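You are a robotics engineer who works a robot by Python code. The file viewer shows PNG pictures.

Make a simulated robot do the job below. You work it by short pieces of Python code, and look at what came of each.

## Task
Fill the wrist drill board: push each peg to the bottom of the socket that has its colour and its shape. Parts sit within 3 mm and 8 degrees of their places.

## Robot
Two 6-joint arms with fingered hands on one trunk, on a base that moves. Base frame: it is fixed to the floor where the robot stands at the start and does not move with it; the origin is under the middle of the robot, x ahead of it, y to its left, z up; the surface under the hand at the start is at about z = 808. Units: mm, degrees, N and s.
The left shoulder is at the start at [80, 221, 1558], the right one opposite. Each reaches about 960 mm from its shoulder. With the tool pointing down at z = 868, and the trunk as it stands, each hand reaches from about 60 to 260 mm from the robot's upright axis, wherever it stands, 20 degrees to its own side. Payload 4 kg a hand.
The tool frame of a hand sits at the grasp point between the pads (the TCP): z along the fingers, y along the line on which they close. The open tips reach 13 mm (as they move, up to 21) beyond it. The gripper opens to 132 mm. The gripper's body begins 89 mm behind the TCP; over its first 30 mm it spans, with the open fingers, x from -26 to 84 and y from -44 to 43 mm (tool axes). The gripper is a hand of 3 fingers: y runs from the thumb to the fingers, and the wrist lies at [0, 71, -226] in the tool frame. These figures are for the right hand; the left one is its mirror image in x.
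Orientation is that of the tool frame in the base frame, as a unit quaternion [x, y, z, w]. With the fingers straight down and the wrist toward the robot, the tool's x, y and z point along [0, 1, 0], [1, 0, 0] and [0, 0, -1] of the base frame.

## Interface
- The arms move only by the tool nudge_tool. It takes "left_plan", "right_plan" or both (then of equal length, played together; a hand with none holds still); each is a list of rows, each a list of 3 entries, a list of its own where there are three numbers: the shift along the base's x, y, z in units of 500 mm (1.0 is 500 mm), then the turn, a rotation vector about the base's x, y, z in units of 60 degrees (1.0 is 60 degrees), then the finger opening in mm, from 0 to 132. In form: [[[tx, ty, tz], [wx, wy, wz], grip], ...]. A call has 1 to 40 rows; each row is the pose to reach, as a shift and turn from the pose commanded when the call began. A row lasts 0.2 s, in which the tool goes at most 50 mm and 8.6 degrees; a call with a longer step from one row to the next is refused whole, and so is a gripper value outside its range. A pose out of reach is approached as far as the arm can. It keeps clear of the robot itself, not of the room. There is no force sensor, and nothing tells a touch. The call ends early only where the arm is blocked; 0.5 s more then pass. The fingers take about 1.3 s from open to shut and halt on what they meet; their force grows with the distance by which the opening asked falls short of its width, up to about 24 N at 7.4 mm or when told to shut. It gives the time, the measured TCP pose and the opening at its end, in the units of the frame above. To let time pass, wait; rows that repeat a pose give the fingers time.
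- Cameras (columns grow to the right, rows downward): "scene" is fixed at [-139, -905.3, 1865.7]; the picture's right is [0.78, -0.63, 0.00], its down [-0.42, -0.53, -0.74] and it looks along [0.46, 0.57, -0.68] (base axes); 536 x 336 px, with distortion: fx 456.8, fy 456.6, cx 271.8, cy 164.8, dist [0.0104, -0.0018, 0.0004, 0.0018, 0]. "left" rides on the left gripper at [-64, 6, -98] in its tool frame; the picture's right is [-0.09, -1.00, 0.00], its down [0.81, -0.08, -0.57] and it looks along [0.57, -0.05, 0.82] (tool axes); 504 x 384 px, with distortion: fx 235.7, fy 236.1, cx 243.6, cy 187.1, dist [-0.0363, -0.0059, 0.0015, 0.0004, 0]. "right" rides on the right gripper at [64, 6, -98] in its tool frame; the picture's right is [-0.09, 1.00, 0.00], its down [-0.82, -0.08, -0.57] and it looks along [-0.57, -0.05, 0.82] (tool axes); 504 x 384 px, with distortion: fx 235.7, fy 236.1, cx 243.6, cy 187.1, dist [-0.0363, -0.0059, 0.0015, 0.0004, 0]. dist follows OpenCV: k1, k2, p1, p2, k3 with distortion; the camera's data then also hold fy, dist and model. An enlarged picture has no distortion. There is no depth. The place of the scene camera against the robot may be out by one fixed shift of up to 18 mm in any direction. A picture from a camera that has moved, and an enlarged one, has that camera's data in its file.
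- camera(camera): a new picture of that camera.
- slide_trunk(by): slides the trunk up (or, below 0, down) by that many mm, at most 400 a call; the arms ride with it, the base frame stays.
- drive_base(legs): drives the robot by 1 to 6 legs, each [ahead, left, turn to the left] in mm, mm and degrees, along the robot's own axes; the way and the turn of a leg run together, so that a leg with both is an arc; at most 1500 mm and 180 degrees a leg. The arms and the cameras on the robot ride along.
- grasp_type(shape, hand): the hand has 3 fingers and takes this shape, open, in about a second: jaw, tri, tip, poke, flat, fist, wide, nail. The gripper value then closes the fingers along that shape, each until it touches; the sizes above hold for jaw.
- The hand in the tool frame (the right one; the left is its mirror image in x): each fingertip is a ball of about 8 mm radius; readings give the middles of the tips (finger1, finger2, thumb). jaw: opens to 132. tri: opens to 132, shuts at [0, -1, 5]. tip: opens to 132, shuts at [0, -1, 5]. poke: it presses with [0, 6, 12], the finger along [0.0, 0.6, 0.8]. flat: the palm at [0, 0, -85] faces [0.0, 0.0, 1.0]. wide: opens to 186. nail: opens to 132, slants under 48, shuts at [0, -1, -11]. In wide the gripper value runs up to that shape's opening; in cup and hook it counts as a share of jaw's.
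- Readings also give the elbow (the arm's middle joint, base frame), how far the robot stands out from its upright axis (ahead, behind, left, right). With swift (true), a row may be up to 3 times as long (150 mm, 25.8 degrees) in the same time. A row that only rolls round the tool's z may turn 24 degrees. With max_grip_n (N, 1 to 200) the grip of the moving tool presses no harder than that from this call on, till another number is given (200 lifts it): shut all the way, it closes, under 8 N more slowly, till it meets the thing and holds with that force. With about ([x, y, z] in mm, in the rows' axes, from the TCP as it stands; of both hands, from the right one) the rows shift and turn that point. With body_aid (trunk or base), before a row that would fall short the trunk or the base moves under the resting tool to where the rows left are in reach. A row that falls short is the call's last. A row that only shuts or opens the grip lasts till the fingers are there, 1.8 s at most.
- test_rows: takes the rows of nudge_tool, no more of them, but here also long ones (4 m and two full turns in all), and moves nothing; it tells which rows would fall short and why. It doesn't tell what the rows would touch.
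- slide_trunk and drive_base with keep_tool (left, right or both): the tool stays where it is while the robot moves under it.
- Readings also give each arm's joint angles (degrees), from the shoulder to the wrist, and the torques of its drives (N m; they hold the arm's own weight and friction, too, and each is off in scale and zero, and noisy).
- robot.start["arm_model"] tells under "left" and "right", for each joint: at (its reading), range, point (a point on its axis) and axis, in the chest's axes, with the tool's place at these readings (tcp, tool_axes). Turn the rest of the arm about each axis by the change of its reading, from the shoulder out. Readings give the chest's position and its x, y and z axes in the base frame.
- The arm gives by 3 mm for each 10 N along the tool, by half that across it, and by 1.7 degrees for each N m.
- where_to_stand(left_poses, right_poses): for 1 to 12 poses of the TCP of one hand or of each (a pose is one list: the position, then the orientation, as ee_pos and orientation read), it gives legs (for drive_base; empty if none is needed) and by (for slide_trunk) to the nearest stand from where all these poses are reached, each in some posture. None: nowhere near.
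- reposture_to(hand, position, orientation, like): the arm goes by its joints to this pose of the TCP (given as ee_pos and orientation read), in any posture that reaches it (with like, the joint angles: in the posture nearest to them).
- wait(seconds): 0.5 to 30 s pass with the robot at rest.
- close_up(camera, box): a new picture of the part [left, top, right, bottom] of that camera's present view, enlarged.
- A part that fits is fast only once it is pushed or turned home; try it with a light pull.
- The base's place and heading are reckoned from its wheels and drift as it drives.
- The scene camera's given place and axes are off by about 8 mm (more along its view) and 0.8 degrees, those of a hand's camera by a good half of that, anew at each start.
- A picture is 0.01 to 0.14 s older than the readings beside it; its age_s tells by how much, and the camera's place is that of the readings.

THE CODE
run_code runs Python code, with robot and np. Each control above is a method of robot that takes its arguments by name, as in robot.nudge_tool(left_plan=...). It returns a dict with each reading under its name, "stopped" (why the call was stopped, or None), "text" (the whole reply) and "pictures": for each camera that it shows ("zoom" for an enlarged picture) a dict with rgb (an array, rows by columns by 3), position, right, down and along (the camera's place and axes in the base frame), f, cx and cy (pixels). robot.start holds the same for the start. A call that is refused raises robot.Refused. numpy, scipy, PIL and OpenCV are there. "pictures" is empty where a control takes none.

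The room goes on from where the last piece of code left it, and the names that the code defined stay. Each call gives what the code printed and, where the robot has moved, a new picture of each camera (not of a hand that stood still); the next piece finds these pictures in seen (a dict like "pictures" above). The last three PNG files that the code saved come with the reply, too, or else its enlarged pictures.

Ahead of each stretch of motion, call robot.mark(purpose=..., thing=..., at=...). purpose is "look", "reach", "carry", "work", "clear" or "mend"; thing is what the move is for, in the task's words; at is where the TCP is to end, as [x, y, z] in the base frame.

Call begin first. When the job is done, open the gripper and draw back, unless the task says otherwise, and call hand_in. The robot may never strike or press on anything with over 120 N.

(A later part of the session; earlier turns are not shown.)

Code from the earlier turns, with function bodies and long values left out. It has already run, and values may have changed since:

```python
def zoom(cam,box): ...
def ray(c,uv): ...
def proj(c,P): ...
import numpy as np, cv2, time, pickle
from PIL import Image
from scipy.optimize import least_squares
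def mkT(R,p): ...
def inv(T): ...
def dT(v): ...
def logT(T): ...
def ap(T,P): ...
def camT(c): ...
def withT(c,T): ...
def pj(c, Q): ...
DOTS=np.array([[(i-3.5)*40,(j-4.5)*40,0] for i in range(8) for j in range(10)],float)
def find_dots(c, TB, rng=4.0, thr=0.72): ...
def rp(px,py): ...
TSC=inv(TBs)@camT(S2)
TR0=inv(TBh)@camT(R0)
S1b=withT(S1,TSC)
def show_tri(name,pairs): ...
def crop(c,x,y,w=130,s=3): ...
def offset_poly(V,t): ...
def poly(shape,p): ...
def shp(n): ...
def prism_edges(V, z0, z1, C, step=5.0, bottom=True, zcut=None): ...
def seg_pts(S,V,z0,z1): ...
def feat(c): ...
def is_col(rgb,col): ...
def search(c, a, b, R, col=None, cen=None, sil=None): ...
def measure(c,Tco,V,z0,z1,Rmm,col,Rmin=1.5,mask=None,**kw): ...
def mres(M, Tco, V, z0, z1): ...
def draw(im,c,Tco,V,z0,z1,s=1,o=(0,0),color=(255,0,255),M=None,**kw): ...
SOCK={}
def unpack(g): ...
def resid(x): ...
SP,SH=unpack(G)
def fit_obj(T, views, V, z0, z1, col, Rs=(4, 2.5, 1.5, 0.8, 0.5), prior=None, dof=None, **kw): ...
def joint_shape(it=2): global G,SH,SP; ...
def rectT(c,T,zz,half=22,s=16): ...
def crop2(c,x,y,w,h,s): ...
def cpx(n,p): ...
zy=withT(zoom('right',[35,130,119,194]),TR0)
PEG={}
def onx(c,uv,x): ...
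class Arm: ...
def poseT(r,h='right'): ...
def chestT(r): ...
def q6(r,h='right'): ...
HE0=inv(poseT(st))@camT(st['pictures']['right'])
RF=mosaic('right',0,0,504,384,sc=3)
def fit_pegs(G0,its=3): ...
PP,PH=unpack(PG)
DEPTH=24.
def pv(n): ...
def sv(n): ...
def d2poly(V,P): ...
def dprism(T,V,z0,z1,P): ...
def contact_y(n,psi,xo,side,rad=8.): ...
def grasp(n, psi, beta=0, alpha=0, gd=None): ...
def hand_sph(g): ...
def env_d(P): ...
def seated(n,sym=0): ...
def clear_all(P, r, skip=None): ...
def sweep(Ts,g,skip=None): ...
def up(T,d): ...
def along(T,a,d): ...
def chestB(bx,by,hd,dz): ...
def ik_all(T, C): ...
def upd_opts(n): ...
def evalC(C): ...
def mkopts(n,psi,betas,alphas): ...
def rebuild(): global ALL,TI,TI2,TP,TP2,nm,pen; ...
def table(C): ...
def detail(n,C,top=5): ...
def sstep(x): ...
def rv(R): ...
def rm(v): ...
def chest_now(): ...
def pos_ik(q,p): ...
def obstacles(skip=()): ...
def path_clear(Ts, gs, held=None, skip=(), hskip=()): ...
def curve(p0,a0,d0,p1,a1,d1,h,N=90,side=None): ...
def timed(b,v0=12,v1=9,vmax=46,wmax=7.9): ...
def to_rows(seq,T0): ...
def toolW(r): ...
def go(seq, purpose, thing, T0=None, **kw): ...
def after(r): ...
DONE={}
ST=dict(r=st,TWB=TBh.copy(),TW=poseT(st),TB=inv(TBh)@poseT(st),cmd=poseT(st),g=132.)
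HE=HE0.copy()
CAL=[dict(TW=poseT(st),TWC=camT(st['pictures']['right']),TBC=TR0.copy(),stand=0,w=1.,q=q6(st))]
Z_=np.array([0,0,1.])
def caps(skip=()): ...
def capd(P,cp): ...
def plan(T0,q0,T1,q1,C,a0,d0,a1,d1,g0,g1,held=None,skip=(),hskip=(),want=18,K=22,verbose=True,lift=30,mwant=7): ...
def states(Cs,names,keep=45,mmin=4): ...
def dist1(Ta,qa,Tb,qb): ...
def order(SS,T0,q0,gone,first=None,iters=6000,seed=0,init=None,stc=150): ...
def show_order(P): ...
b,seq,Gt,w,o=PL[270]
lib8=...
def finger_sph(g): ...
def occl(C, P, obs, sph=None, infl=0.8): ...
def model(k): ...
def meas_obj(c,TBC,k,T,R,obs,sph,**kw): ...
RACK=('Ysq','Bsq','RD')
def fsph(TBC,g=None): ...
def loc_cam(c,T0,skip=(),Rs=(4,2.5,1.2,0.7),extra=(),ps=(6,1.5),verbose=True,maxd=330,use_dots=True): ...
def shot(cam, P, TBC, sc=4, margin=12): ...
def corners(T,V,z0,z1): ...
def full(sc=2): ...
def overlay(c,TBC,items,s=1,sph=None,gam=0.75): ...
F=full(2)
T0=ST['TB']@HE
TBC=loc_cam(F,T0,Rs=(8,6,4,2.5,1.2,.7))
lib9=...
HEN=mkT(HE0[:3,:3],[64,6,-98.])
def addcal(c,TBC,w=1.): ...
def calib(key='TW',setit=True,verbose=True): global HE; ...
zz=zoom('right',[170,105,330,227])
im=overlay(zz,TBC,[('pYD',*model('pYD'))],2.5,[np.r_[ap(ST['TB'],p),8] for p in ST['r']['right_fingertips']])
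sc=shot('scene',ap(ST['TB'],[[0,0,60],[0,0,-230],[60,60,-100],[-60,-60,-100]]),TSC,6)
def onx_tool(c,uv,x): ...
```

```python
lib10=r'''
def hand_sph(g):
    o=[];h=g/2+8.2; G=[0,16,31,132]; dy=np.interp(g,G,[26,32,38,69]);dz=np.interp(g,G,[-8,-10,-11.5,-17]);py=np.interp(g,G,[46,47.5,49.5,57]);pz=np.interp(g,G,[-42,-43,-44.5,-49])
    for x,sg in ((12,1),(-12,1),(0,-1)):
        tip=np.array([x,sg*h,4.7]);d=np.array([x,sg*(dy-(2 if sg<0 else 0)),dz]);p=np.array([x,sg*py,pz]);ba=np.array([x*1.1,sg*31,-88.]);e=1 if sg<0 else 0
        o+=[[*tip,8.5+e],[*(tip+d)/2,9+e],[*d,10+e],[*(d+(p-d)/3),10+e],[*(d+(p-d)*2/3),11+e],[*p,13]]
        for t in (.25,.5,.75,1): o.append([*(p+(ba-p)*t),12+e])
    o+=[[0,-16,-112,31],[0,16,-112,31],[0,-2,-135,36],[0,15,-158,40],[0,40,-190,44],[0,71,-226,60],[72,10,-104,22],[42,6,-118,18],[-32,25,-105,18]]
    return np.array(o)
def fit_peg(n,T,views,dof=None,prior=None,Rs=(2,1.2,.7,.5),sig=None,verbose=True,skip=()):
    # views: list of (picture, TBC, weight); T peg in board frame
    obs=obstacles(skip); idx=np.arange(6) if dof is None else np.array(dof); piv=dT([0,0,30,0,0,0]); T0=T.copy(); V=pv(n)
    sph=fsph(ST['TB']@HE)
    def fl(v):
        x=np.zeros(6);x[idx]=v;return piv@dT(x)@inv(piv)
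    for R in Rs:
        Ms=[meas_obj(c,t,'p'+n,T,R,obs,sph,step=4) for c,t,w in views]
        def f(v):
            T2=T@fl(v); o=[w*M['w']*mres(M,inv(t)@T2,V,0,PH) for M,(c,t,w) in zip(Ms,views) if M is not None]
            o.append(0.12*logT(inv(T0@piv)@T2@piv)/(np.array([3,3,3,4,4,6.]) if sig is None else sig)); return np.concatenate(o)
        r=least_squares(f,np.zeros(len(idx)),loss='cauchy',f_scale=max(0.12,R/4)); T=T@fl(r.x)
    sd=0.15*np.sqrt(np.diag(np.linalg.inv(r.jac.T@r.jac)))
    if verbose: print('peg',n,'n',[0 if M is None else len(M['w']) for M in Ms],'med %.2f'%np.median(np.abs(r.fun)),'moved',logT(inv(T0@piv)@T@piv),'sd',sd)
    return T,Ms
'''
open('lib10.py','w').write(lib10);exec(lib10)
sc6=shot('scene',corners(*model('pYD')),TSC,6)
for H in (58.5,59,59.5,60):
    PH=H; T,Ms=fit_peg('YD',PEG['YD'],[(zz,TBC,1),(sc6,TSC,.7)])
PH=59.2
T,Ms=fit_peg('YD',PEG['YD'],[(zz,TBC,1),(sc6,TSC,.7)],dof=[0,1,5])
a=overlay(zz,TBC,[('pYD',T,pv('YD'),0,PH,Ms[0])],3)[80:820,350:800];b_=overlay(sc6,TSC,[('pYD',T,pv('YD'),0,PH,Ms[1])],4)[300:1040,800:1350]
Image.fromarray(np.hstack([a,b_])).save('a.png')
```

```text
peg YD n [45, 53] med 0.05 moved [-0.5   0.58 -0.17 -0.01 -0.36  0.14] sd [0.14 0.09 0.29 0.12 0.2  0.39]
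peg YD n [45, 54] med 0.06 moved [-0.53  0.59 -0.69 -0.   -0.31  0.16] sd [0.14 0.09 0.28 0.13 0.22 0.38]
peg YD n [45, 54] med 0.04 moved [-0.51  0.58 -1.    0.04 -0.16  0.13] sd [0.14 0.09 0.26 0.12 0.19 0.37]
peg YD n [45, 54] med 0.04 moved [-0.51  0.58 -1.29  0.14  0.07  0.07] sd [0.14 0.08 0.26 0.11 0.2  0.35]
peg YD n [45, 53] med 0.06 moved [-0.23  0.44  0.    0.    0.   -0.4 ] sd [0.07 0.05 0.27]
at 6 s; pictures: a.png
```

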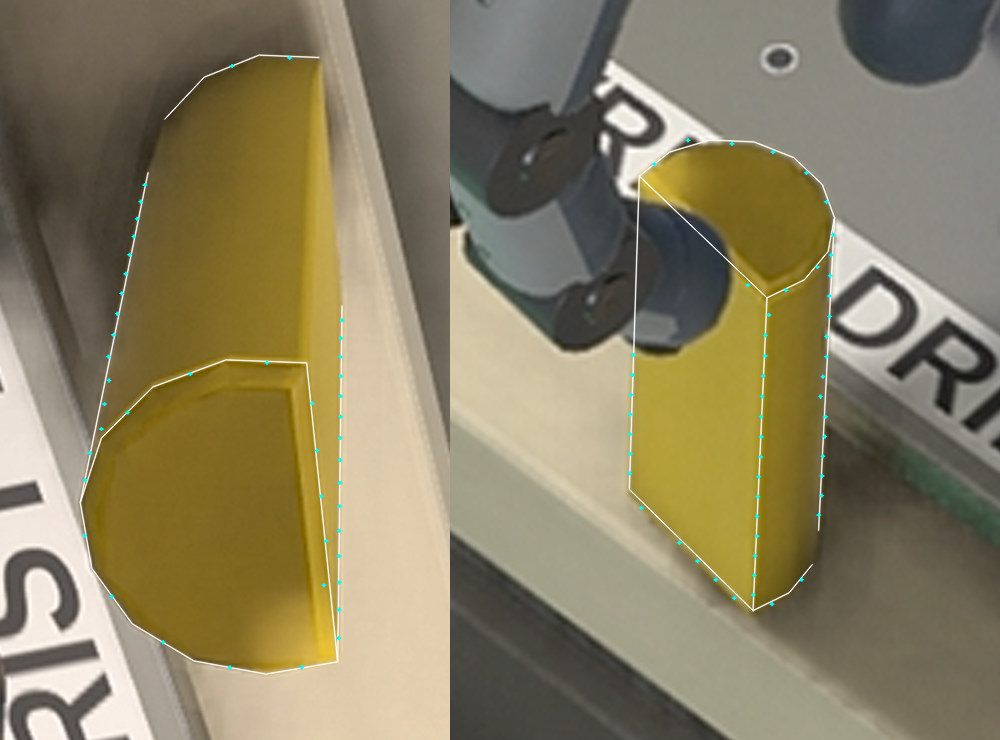

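```python
views=[(zz,TBC),(sc6,TSC),(zy,TR0)];x=np.array([0,0,0,0,59.5,12.44,4.08]);Tb=T.copy()
for it in range(3):
    Tn=Tb@dT([*x[:3],0,0,x[3]]);PH=x[4];PP['D']=x[5:7].copy()
    Ms=[meas_obj(c,t,'pYD',Tn,.7,obstacles(),fsph(TBC) if c is not zy else None,step=3) for c,t in views]
    r=least_squares(lambda x:np.concatenate([M['w']*mres(M,inv(t)@Tb@dT([*x[:3],0,0,x[3]]),poly('D',x[5:7]),0,x[4]) for M,(c,t) in zip(Ms,views)]),x,loss='cauchy',f_scale=.12);x=r.x;print(x,np.median(np.abs(r.fun)))
Tn=Tb@dT([*x[:3],0,0,x[3]]);print(logT(Tn))
```

```text
[-0.23  0.23 -1.06  0.5  59.92 12.33  4.22] 0.07376616613949233
[-0.3   0.32 -1.29  0.75 59.88 12.31  4.25] 0.06599329782152723
[-0.31  0.35 -1.26  0.67 59.72 12.32  4.3 ] 0.07138011768893537
[-197.76  -21.     -7.23   -0.     -0.    -97.79]
at 6 s; pictures: none, as the robot has not moved
```

```python
PH=59.8;ZT=-7.2;PP['D']=np.array([12.38,4.18])
PEG['YD']=Tn
for n in PEG:
    if n!='YD':
        T=PEG[n].copy(); d=ray(S1b,proj(S1b,ap(T,[0,0,45]))); T[:3,3]+=d*(ZT-T[2,3])/d[2]; PEG[n]=T
lib11=r'''
def lerpT(A,B,f,fr=None):
    fr=f if fr is None else fr
    return mkT(rm(fr*rv(B[:3,:3]@A[:3,:3].T))@A[:3,:3],A[:3,3]*(1-f)+B[:3,3]*f)
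def axial(T0,T1,a,steps,corr):
    # from T0 to T1 going along -a; steps: share of the axial way; corr: share of the side correction
    d=T1[:3,3]-T0[:3,3]; ax=(d@a)*a; lat=d-ax
    return [mkT(lerpT(T0,T1,0,c)[:3,:3],T0[:3,3]+ax*s+lat*c) for s,c in zip(steps,corr)]
'''
open('lib11.py','w').write(lib11);exec(lib11)
Gt,w,o=grasp('YD',270);Tg=PEG['YD']@Gt
Ts=axial(ST['TB'],Tg,Z_,[.22,.55,.85,1,1],[.8,1,1,1,1])
seq=[(T,g) for T,g in zip(Ts,[30,28,o,o,o])]+[(Tg,0)]
r=go(seq,'reach','yellow D peg'); print(r['right_fingertips'],r['right_joint torques'])
```

```text
t 8.9 lag(tool) [ 1.28  2.72 -1.55 -0.03  0.44 -0.13] open 13.2 q [ 14.8 -12.4  90.8  14.  -40.  158.2] chest z 1557.2
[[11.4, 13.2, 4.7], [-11.8, 13.3, 5.1], [0.5, -13.6, 2.8]] [0.72, 9.0, -1.97, 8.79, 0.01, 0.33, -0.18]
at 9 s; pictures: scene, right
```

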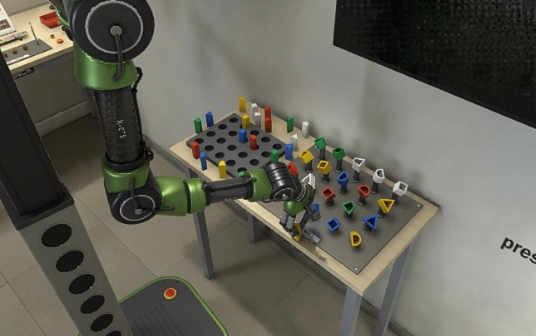

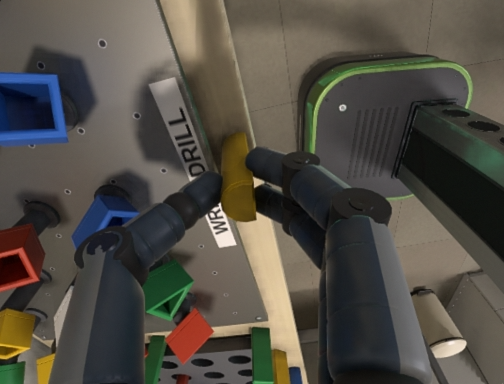

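```python
F=full(2); TBC=loc_cam(F,ST['TB']@HE,skip=('pYD',),Rs=(2.5,1.2,.7),extra=[('pYD',*model('pYD'))]); addcal(F,TBC); ST['TB']=TBC@inv(HE)
print('tool vs target',logT(inv(Tg)@ST['TB']), 'camdata',logT(inv(HEN)@inv(ST['TW'])@camT(F)))
zz=shot('right',corners(*model('pYD')),TBC,5);sc6=shot('scene',corners(*model('pYD')),TSC,6)
T1,Ms=fit_peg('YD',PEG['YD'],[(zz,TBC,1)])
T,Ms=fit_peg('YD',PEG['YD'],[(zz,TBC,1),(sc6,TSC,.7)])
a=overlay(zz,TBC,[('pYD',T,pv('YD'),0,PH,Ms[0])],2.3);b_=overlay(sc6,TSC,[('pYD',T,pv('YD'),0,PH,Ms[1])],4)[300:300+a.shape[0],800:1350]
Image.fromarray(np.hstack([a,b_])).save('a.png')
print('in hand',logT(inv(ST['TB'])@T@Gt))
```

```text
loc: dots 13 objs 6 n 133 med 0.10 in 0.86 d(tool) [ 0.29  0.    0.43  0.   -0.04 -0.  ]
tool vs target [0.83 0.02 0.16 0.08 0.16 0.04] camdata [-1.44 -1.36  2.42 -0.15  0.04  0.06]
peg YD n [41] med 0.04 moved [ 0.1   0.41  1.5   3.88  0.58 -1.09] sd [0.3  0.06 0.45 0.11 0.29 0.47]
peg YD n [40, 42] med 0.06 moved [-0.09  0.42  1.12  3.83  0.36 -1.06] sd [0.13 0.07 0.21 0.11 0.2  0.45]
in hand [-0.74  0.96 -1.47  3.75 -0.52  1.02]
at 9 s; pictures: a.png
```

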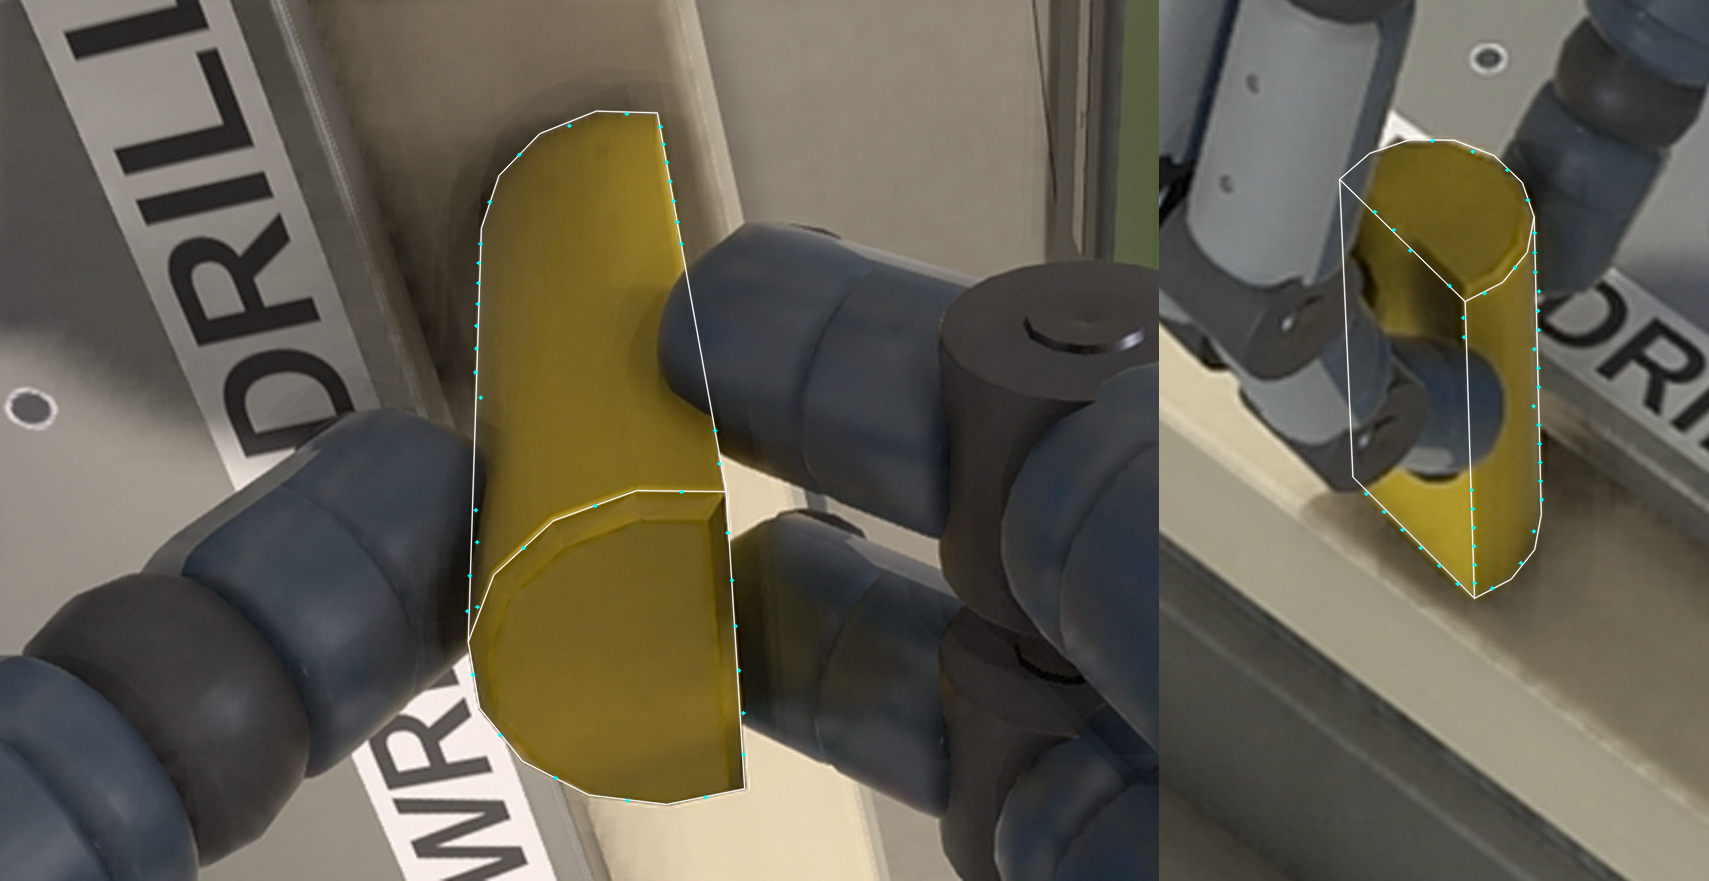

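```python
n='YD';sym=0;HP=inv(ST['TB'])@T
def at_sock(n,sym,z): return SOCK[n]@dT([0,0,z,0,0,sym])
T1=at_sock(n,sym,10)@inv(HP);C=chest_now();qq,mm=ik_all(T1[None],C);print(qq,mm)
b=plan(ST['TB'],q6(ST['r']),T1,qq[0,0],C,Z_,12,SOCK[n][:3,2],5,0,0,held=(n,HP),skip=('p'+n,),lift=20)
seq=timed(b);print(len(seq));tr=robot.test_rows(right_plan=to_rows(seq,ST['TB']))['text'];print(tr)
for i in range(0,98,10): print(b['Ts'][i,:3,3],b['Ts'][i,:3,2]*10,b['q'][i])
```

```text
[[[  53.69   12.58   53.29   73.59  -52.93  138.6 ]
  [  53.69   12.58   53.29 -106.42   52.93  -41.4 ]]] [[33.4  43.29]]
plan L 207 (direct 182) rot 60 (direct 60) margin 13 minJ6 40 reach 0.0 low [(13.9, 'henv', 12), (17.6, 'hsYD', 88), (32.0, 'hsBsq', 53)] ends [(-0.4, 'henv'), (10.0, 'hsYD'), (30.8, 'env')] q1 [ 53.68  12.55  53.34  73.57 -52.92 138.63]
10
every row is in reach
right fingertips at the last pose, as now bent (base frame): [[481.0, -456.0, 872.0], [489.0, -443.0, 891.0], [506.0, -466.0, 884.0]]
[-194.45  -22.29   43.4 ] [  0.01  -0.03 -10.  ] [ 14.8 -12.4  90.8  14.  -40.  158.2]
[-194.22  -24.88   58.04] [  0.07   0.11 -10.  ] [ 15.83 -12.88  93.71  14.8  -42.52 158.15]
[-192.33  -43.57   69.06] [ 0.46  0.95 -9.94] [ 22.26 -11.84  94.24  22.55 -45.48 154.13]
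[-189.08  -65.88   75.44] [ 1.    1.85 -9.78] [ 29.03  -9.8   92.61  30.53 -48.12 150.69]
[-184.97  -89.03   78.6 ] [ 1.65  2.71 -9.48] [ 35.26  -7.1   89.26  38.16 -50.33 148.02]
[-180.8  -112.38   81.08] [ 2.38  3.49 -9.07] [ 40.83  -3.98  84.78  45.31 -52.29 146.09]
[-176.66 -135.72   83.41] [ 3.16  4.17 -8.52] [ 45.68  -0.52  79.29  52.07 -53.93 144.7 ]
[-172.26 -158.79   85.47] [ 3.95  4.73 -7.88] [ 49.76   3.25  72.78  58.56 -55.06 143.57]
[-166.15 -180.59   86.16] [ 4.74  5.13 -7.16] [ 52.85   7.35  65.05  65.01 -55.31 142.28]
[-155.16 -196.4    82.01] [ 5.42  5.35 -6.48] [ 54.18  11.59  55.99  71.7  -53.95 139.91]
at 9 s; pictures: scene
```

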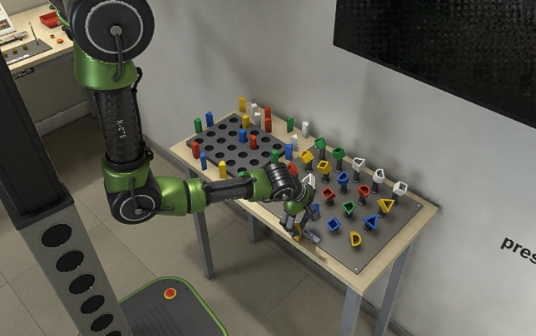

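```python
r=go(seq,'carry','yellow D peg'); print(r['right_fingertips'])
F=full(2); Tp=ST['TB']@HP
TBC=loc_cam(F,ST['TB']@HE,skip=('pYD',),Rs=(4,2.5,1.2,.7),extra=[('pYD',Tp,pv(n),0,PH)]); addcal(F,TBC); ST['TB']=TBC@inv(HE)
print('tool vs target',logT(inv(T1)@ST['TB']))
Tp=ST['TB']@HP
PP_=np.r_[corners(Tp,pv(n),0,PH),corners(*model('s'+n))]
zz=shot('right',PP_,TBC,5);sc6=shot('scene',PP_,TSC,6)
T,Ms=fit_peg(n,Tp,[(zz,TBC,1),(sc6,TSC,.7)])
a=overlay(zz,TBC,[('p'+n,T,pv(n),0,PH,Ms[0]),('s'+n,*model('s'+n))],2.3);b_=overlay(sc6,TSC,[('p'+n,T,pv(n),0,PH,Ms[1]),('s'+n,*model('s'+n))],4)[230:230+a.shape[0],780:1400]
Image.fromarray(np.hstack([a,b_])).save('a.png')
print('peg in socket',logT(inv(at_sock(n,sym,0))@T))
```

```text
t 12.0 lag(tool) [-0.27  0.89 -1.34 -0.01  0.4   0.01] open 13.0 q [ 53.6  12.4  53.6  73.5 -52.8 138.9] chest z 1557.9
[[11.4, 13.2, 4.7], [-11.8, 13.3, 5.1], [0.5, -13.6, 2.8]]
loc: dots 7 objs 5 n 99 med 0.08 in 0.93 d(tool) [ 0.71 -0.99 -1.31  0.03  0.02  0.03]
tool vs target [-0.46 -1.35  0.31  0.04  0.02  0.17]
peg YD n [39, 24] med 0.03 moved [-0.62  0.09 -0.96 -0.26 -0.61 -0.64] sd [0.14 0.06 0.24 0.1  0.19 0.4 ]
peg in socket [-0.76  1.31  8.64 -0.22 -0.64 -0.81]
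at 12 s; pictures: scene, right, a.png
```

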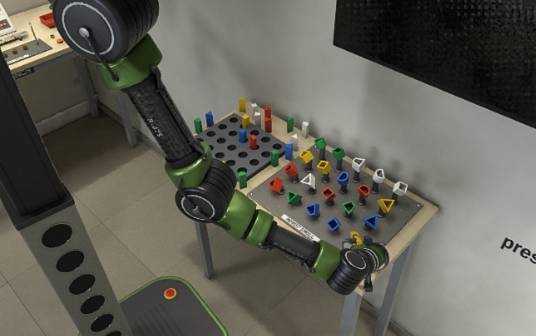

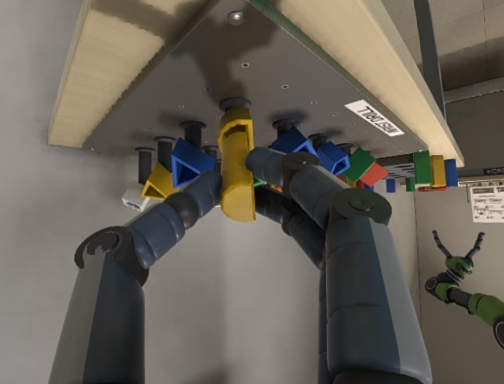

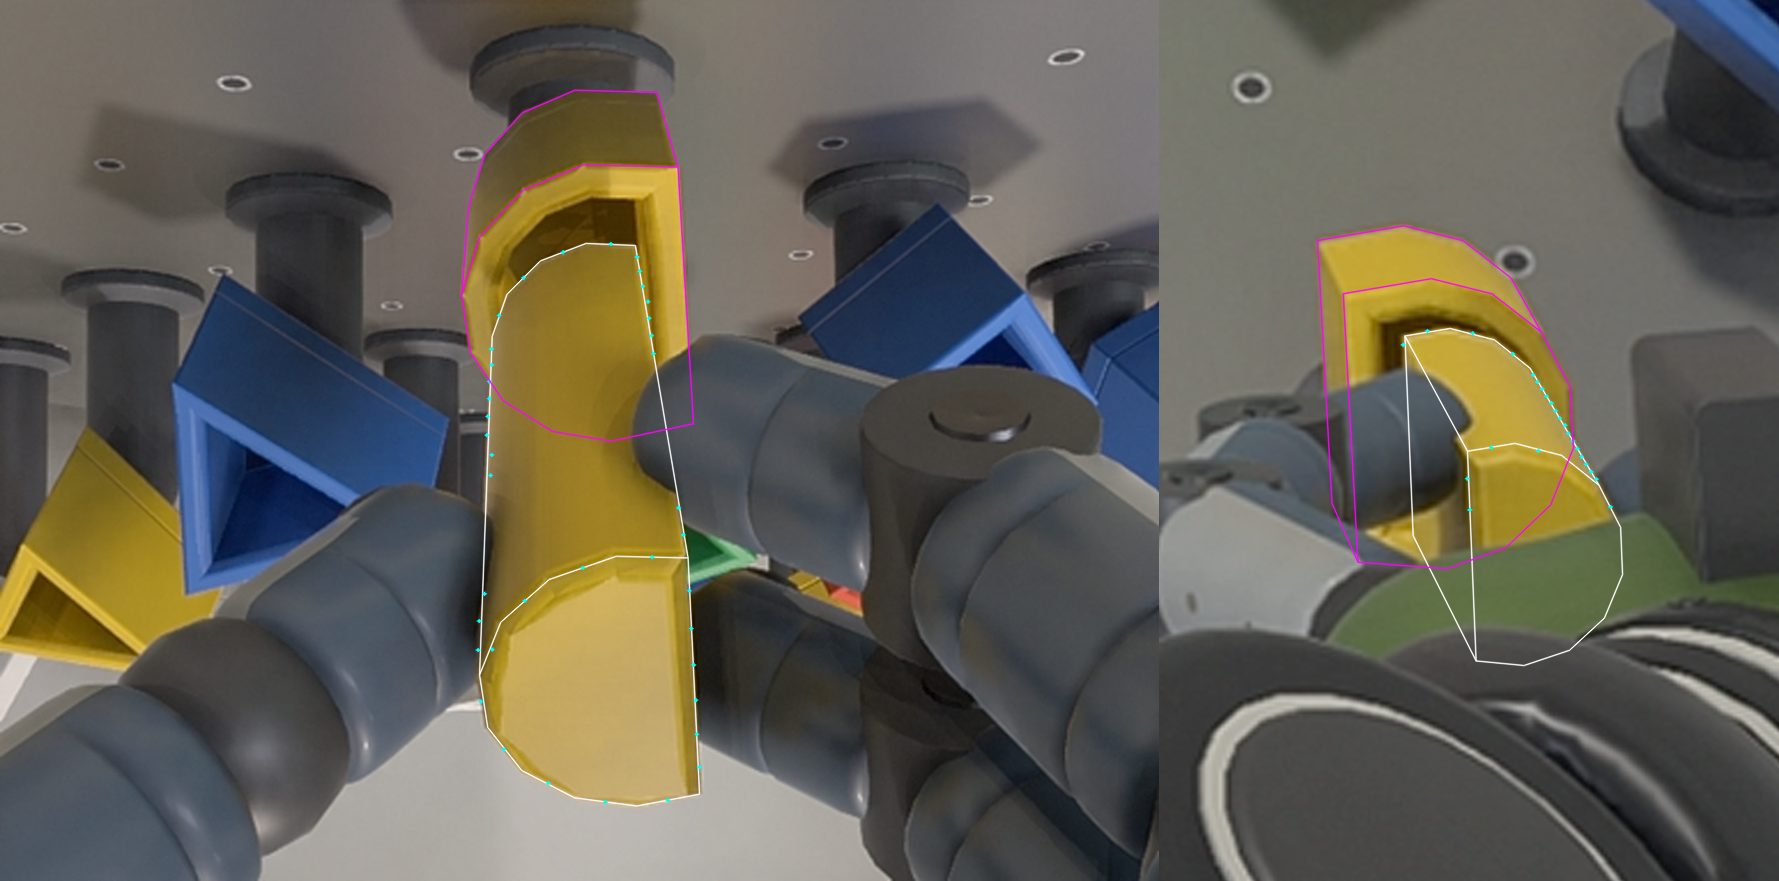

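```python
HP=inv(ST['TB'])@T; a=SOCK[n][:3,2]
Tend=at_sock(n,sym,-DEPTH-3)@inv(HP); z0=logT(inv(at_sock(n,sym,0))@T)[2]
zs=np.array([5,1,-3,-8,-14,-20,-24,-27,-27.]); Ts=axial(ST['TB'],Tend,a,(z0-zs)/(z0+27),[1]*9)
TWpre=ST['TW'].copy();cmdpre=ST['cmd'].copy();tqpre=np.array(ST['r']['right_joint torques'])
r=go([(T_,0) for T_ in Ts],'work','yellow D peg'); print(r['right_fingertips'],np.array(r['right_joint torques'])-tqpre)
F=full(2); Tp=ST['TB']@HP
TBC=loc_cam(F,ST['TB']@HE,skip=('pYD',),Rs=(2.5,1.2,.7),extra=[('pYD',Tp,pv(n),0,PH)]); ST['TB']=TBC@inv(HE)
print('tool vs target',logT(inv(Tend)@ST['TB']))
Tp=ST['TB']@HP
PP_=np.r_[corners(Tp,pv(n),0,PH),corners(*model('s'+n))]
zz=shot('right',PP_,TBC,5);sc6=shot('scene',PP_,TSC,6)
T,Ms=fit_peg(n,Tp,[(zz,TBC,1),(sc6,TSC,.7)])
a_=overlay(zz,TBC,[('p'+n,T,pv(n),0,PH,Ms[0]),('s'+n,*model('s'+n))],2);b_=overlay(sc6,TSC,[('p'+n,T,pv(n),0,PH,Ms[1]),('s'+n,*model('s'+n))],4)[280:280+a_.shape[0],780:1400]
Image.fromarray(np.hstack([a_,b_])).save('a.png')
print('peg in socket',logT(inv(at_sock(n,sym,0))@T))
```

```text
t 14.4 lag(tool) [-1.19 -0.55 -5.35 -0.15 -0.01 -0.07] open 13.1 q [ 50.6  15.3  44.4  80.6 -49.6 130.8] chest z 1557.8
[[11.4, 13.2, 4.7], [-11.8, 13.3, 5.1], [0.5, -13.6, 2.8]] [-2.16 -2.28  0.01 -1.98 -0.74 -0.23 -0.08]
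loc: dots 5 objs 4 n 64 med 0.07 in 0.95 d(tool) [ 1.97  0.57 -0.64  0.07 -0.    0.13]
tool vs target [ 0.39  0.12 -3.33 -0.1  -0.43  0.03]
peg YD n [23, 15] med 0.02 moved [-0.02  0.13  0.65  0.05  0.03  0.08] sd [0.43 0.11 0.29 0.26 0.7  0.43]
peg in socket [ -0.01   0.15 -23.    -0.07   0.45   0.03]
at 14 s; pictures: scene, right, a.png
```

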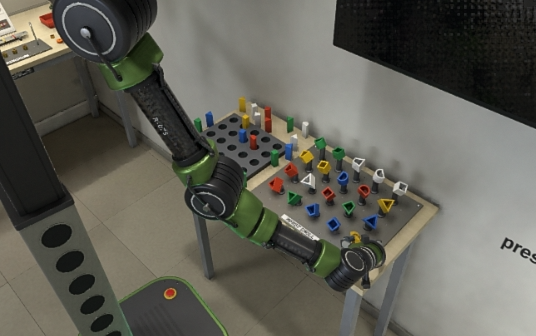

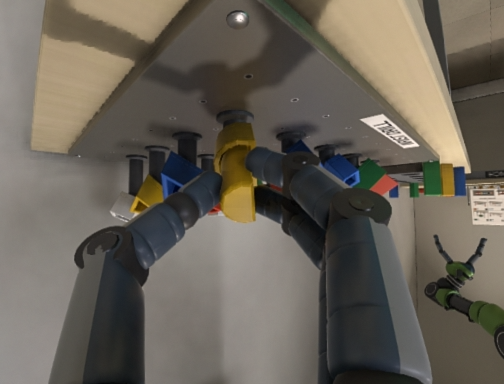

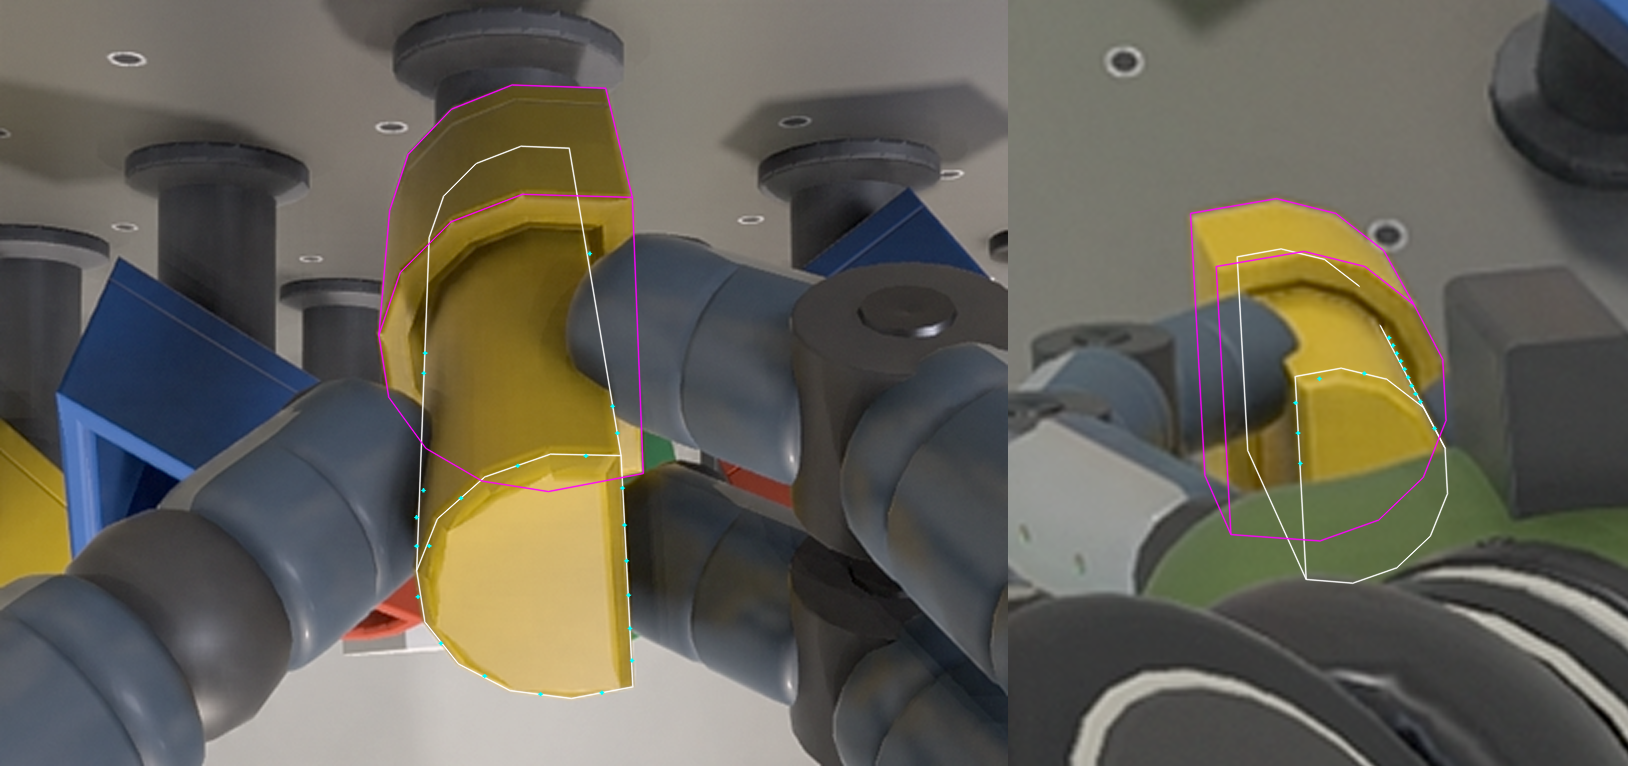

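```python
def state_in(n,sym,HP,show=False,Rs=(2.5,1.2,.7)):
    global F,zz,sc6,TBC
    F=full(2); Tp=ST['TB']@HP
    TBC=loc_cam(F,ST['TB']@HE,skip=('p'+n,),Rs=Rs,extra=[('p'+n,Tp,pv(n),0,PH)]); ST['TB']=TBC@inv(HE); Tp=ST['TB']@HP
    P=np.r_[corners(Tp,pv(n),0,PH),corners(*model('s'+n))]
    zz=shot('right',P,TBC,5);sc6=shot('scene',P,TSC,6)
    T,Ms=fit_peg(n,Tp,[(zz,TBC,1),(sc6,TSC,.7)],Rs=(2.5,1.5,1,.6))
    print('peg in socket',logT(inv(at_sock(n,sym,0))@T),'tool in socket',(inv(at_sock(n,sym,0))@ST['TB'])[:3,3])
    if show:
        a_=overlay(zz,TBC,[('p'+n,T,pv(n),0,PH,Ms[0]),('s'+n,*model('s'+n))],1.7);b_=overlay(sc6,TSC,[('p'+n,T,pv(n),0,PH,Ms[1]),('s'+n,*model('s'+n))],4)
        u=(pj(sc6,ap(inv(TSC),P)).mean(0)*4).astype(int);h=a_.shape[0];y0=int(np.clip(u[1]-h//2,0,b_.shape[0]-h));x0=int(np.clip(u[0]-280,0,b_.shape[1]-560))
        Image.fromarray(np.hstack([a_,b_[y0:y0+h,x0:x0+560]])).save('a.png')
    return T
a=SOCK[n][:3,2];T0=ST['TB'].copy()
r=go([(along(T0,a,-2),0),(along(T0,a,-4),0),(along(T0,a,-4),0)],'work','yellow D peg');print(r['right_fingertips'],np.array(r['right_joint torques'])-tqpre)
T=state_in(n,sym,HP)
```

```text
t 15.1 lag(tool) [ 0.84  0.35 -8.95 -0.15 -0.01 -0.07] open 13.1 q [ 50.4  15.7  43.4  81.1 -49.4 130.3] chest z 1557.6
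[[11.4, 13.2, 4.7], [-11.8, 13.3, 5.1], [0.5, -13.6, 2.8]] [-3.97 -4.04 -0.08 -3.18 -0.76 -0.11 -0.31]
loc: dots 5 objs 5 n 66 med 0.07 in 0.94 d(tool) [ 0.3  -0.57 -0.57  0.08 -0.1   0.12]
peg YD n [23, 15] med 0.03 moved [ 0.07 -0.03  1.24 -0.46 -0.01 -0.07] sd [0.36 0.1  0.27 0.23 0.61 0.49]
peg in socket [  0.39   0.21 -22.9   -0.56   0.52  -0.11] tool in socket [ 2.29  4.74 26.07]
at 15 s; pictures: scene, 134_zoom.png, 135_zoom.png, 136_zoom.png
```

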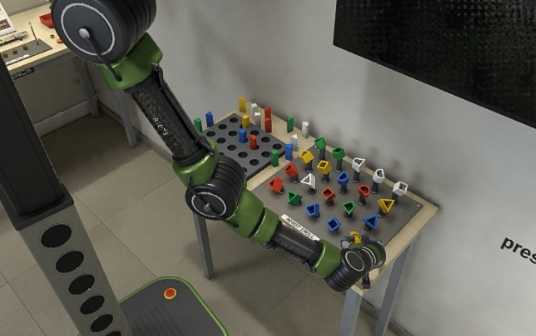

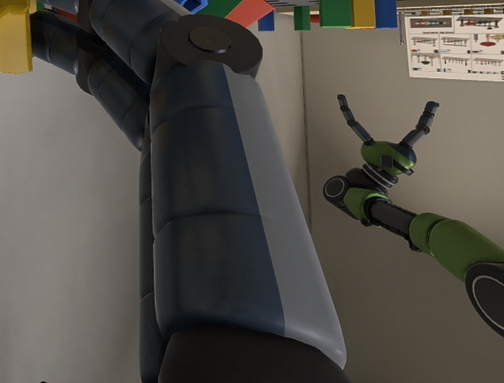

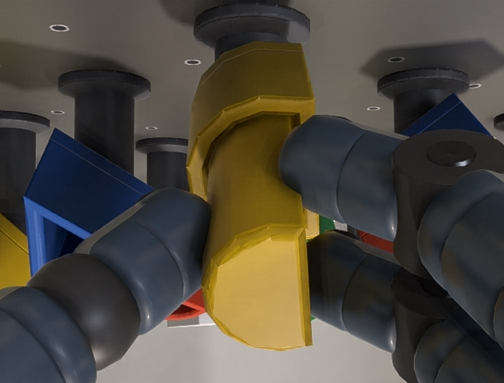

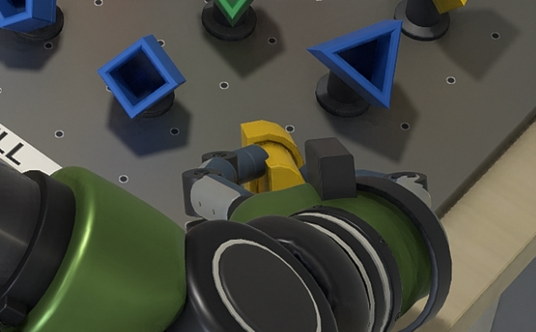

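```python
HP=inv(ST['TB'])@T
T0=ST['TB'].copy()
r=go([(along(T0,a,5),0),(along(T0,a,9),0),(along(T0,a,11.5),0),(along(T0,a,11.5),0)],'work','yellow D peg');print(r['right_fingertips'],np.array(r['right_joint torques'])-tqpre)
T=state_in(n,sym,HP,True)
```

```text
t 16.3 lag(tool) [-0.3   0.66  0.12 -0.25  0.17 -0.03] open 13.0 q [ 51.   14.5  46.1  79.6 -50.1 132.1] chest z 1558.1
[[11.4, 13.2, 4.7], [-11.8, 13.3, 5.1], [0.5, -13.6, 2.8]] [ 0.21 -0.29 -0.18 -1.05 -0.13 -0.52  0.02]
loc: dots 7 objs 4 n 72 med 0.05 in 0.89 d(tool) [ 0.41 -0.34 -1.76  0.06 -0.13  0.1 ]
peg YD n [25, 16] med 0.04 moved [ 0.13  0.49 -1.09  0.99 -0.64 -0.27] sd [0.38 0.08 0.27 0.18 0.64 0.5 ]
peg in socket [ -0.08   0.05 -20.32   0.32  -0.28  -0.39] tool in socket [ 1.21  3.69 29.75]
at 16 s; pictures: scene, right, a.png
```

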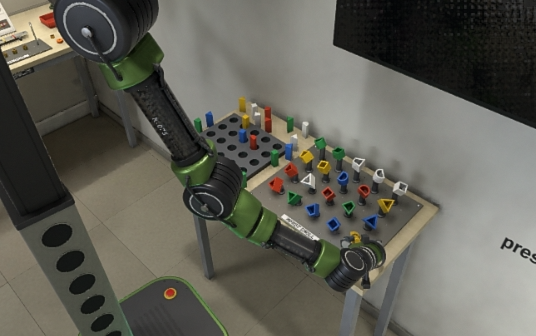

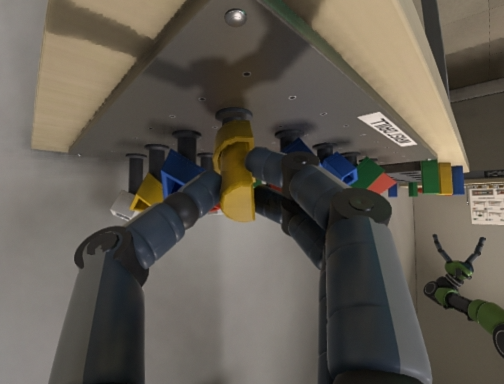

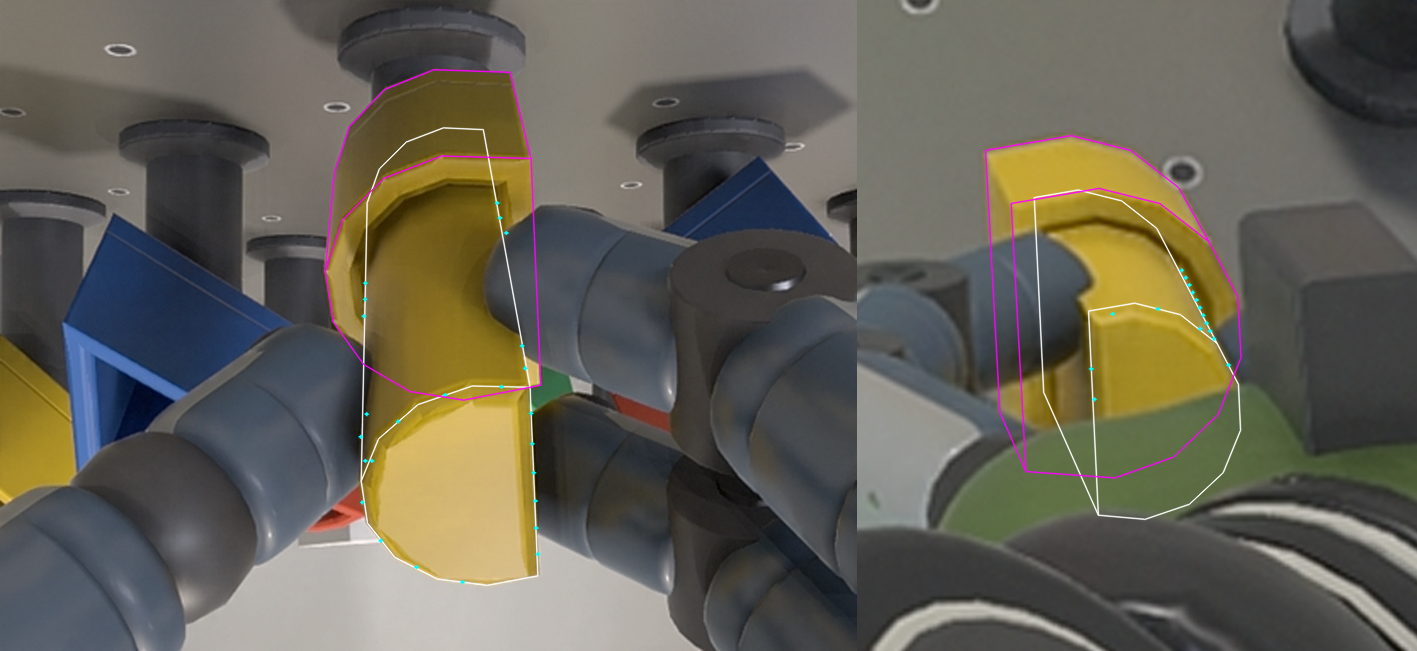

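```python
HP=inv(ST['TB'])@T
T0=ST['TB'].copy(); z0=-20.3
zs=[-12,-4,2,2,-4,-12,-20,-26,-32,-37,-39,-39]
r=go([(along(T0,a,z_-z0),0) for z_ in zs],'work','yellow D peg');print(r['right_fingertips'],np.array(r['right_joint torques'])-tqpre)
T=state_in(n,sym,HP,True)
```

```text
t 19.1 lag(tool) [  0.7    0.42 -15.36   0.01  -0.12  -0.09] open 14.8 q [ 50.   16.2  42.3  81.8 -48.9 129.5] chest z 1557.1
[[12.0, 14.1, 4.2], [-11.9, 13.0, 4.0], [0.7, -13.0, 2.2]] [-7.56 -7.3  -0.17 -4.86 -0.91 -0.31 -0.29]
loc: dots 7 objs 5 n 68 med 0.06 in 0.90 d(tool) [ 0.33 -1.07 -0.12  0.05 -0.03  0.07]
peg YD n [24, 15] med 0.04 moved [-0.23 -1.26  2.33 -1.11  0.34 -0.49] sd [0.36 0.1  0.28 0.23 0.63 0.5 ]
peg in socket [  0.31   0.23 -22.96  -0.55   0.27  -0.81] tool in socket [ 2.21  5.52 24.8 ]
at 19 s; pictures: scene, right, a.png
```

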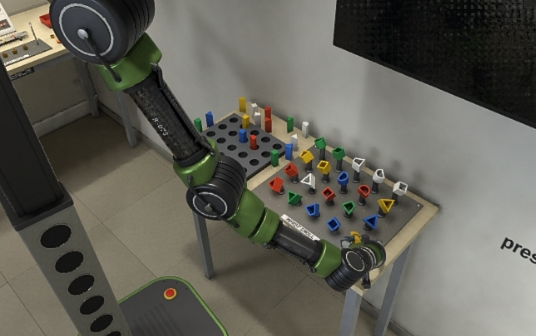

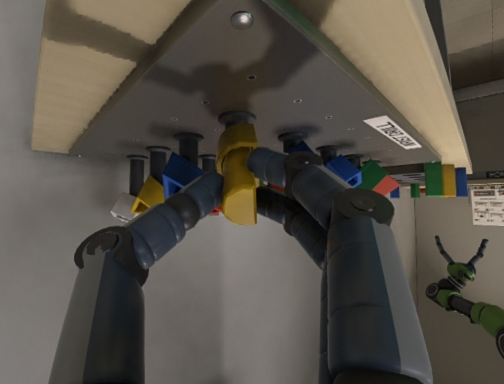

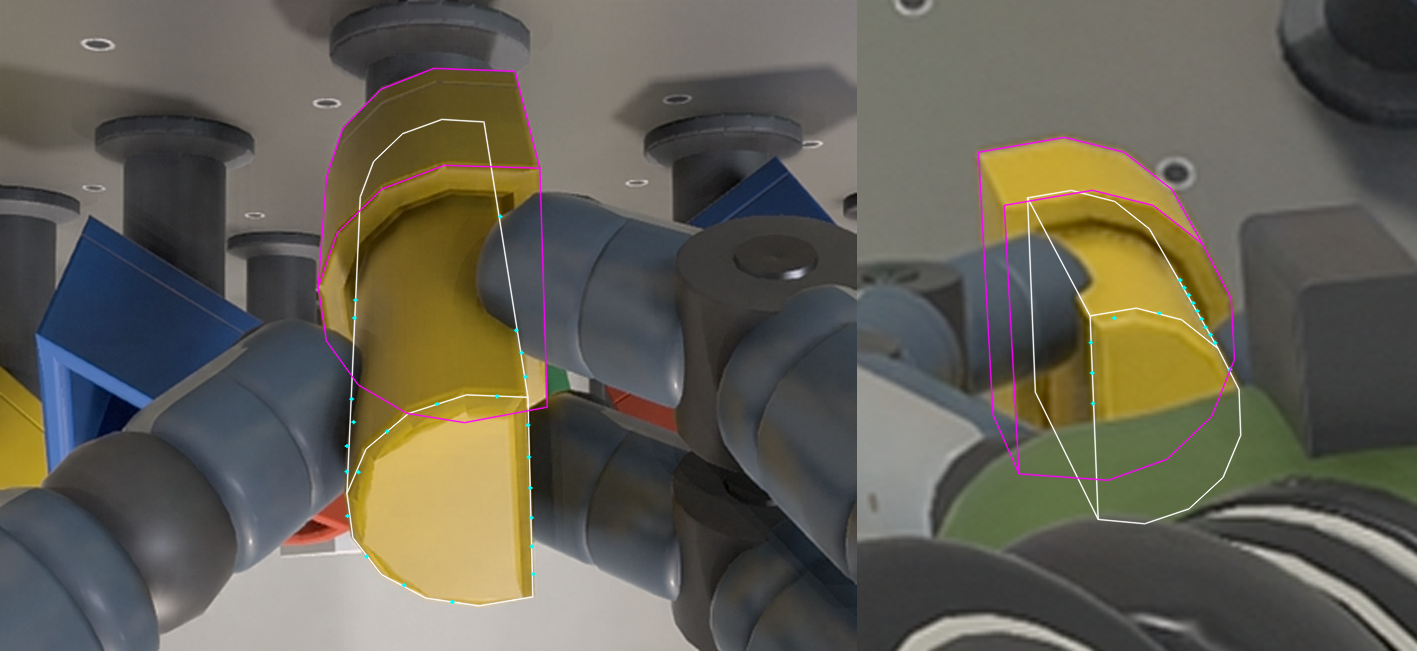

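```python
HP=inv(ST['TB'])@T
T0=ST['TB'].copy()
r=go([(along(T0,a,d),0) for d in (7,13,17,18.5,18.5)],'work','yellow D peg');print(r['right_fingertips'],np.array(r['right_joint torques'])-tqpre)
T=state_in(n,sym,HP,True,Rs=(4,2.5,1.2,.7))
```

```text
t 20.4 lag(tool) [-0.87 -0.24 -1.35 -0.19  0.36 -0.  ] open 13.7 q [ 51.   14.5  46.4  79.3 -50.1 132.3] chest z 1556.9
[[12.0, 14.1, 4.2], [-11.7, 12.8, 4.5], [0.3, -14.2, 2.6]] [-0.18  1.24 -0.14 -0.51  0.24 -0.43  0.11]
loc: dots 7 objs 5 n 74 med 0.07 in 0.92 d(tool) [ 1.07  0.42 -1.17 -0.03 -0.18  0.03]
peg YD n [27, 13] med 0.04 moved [ 0.69  0.83 -1.67  2.29 -0.78  0.49] sd [0.45 0.07 0.39 0.17 0.65 0.5 ]
peg in socket [  0.81   0.36 -18.99   1.47  -0.86  -0.34] tool in socket [ 1.3   3.89 30.43]
at 20 s; pictures: scene, right, a.png
```

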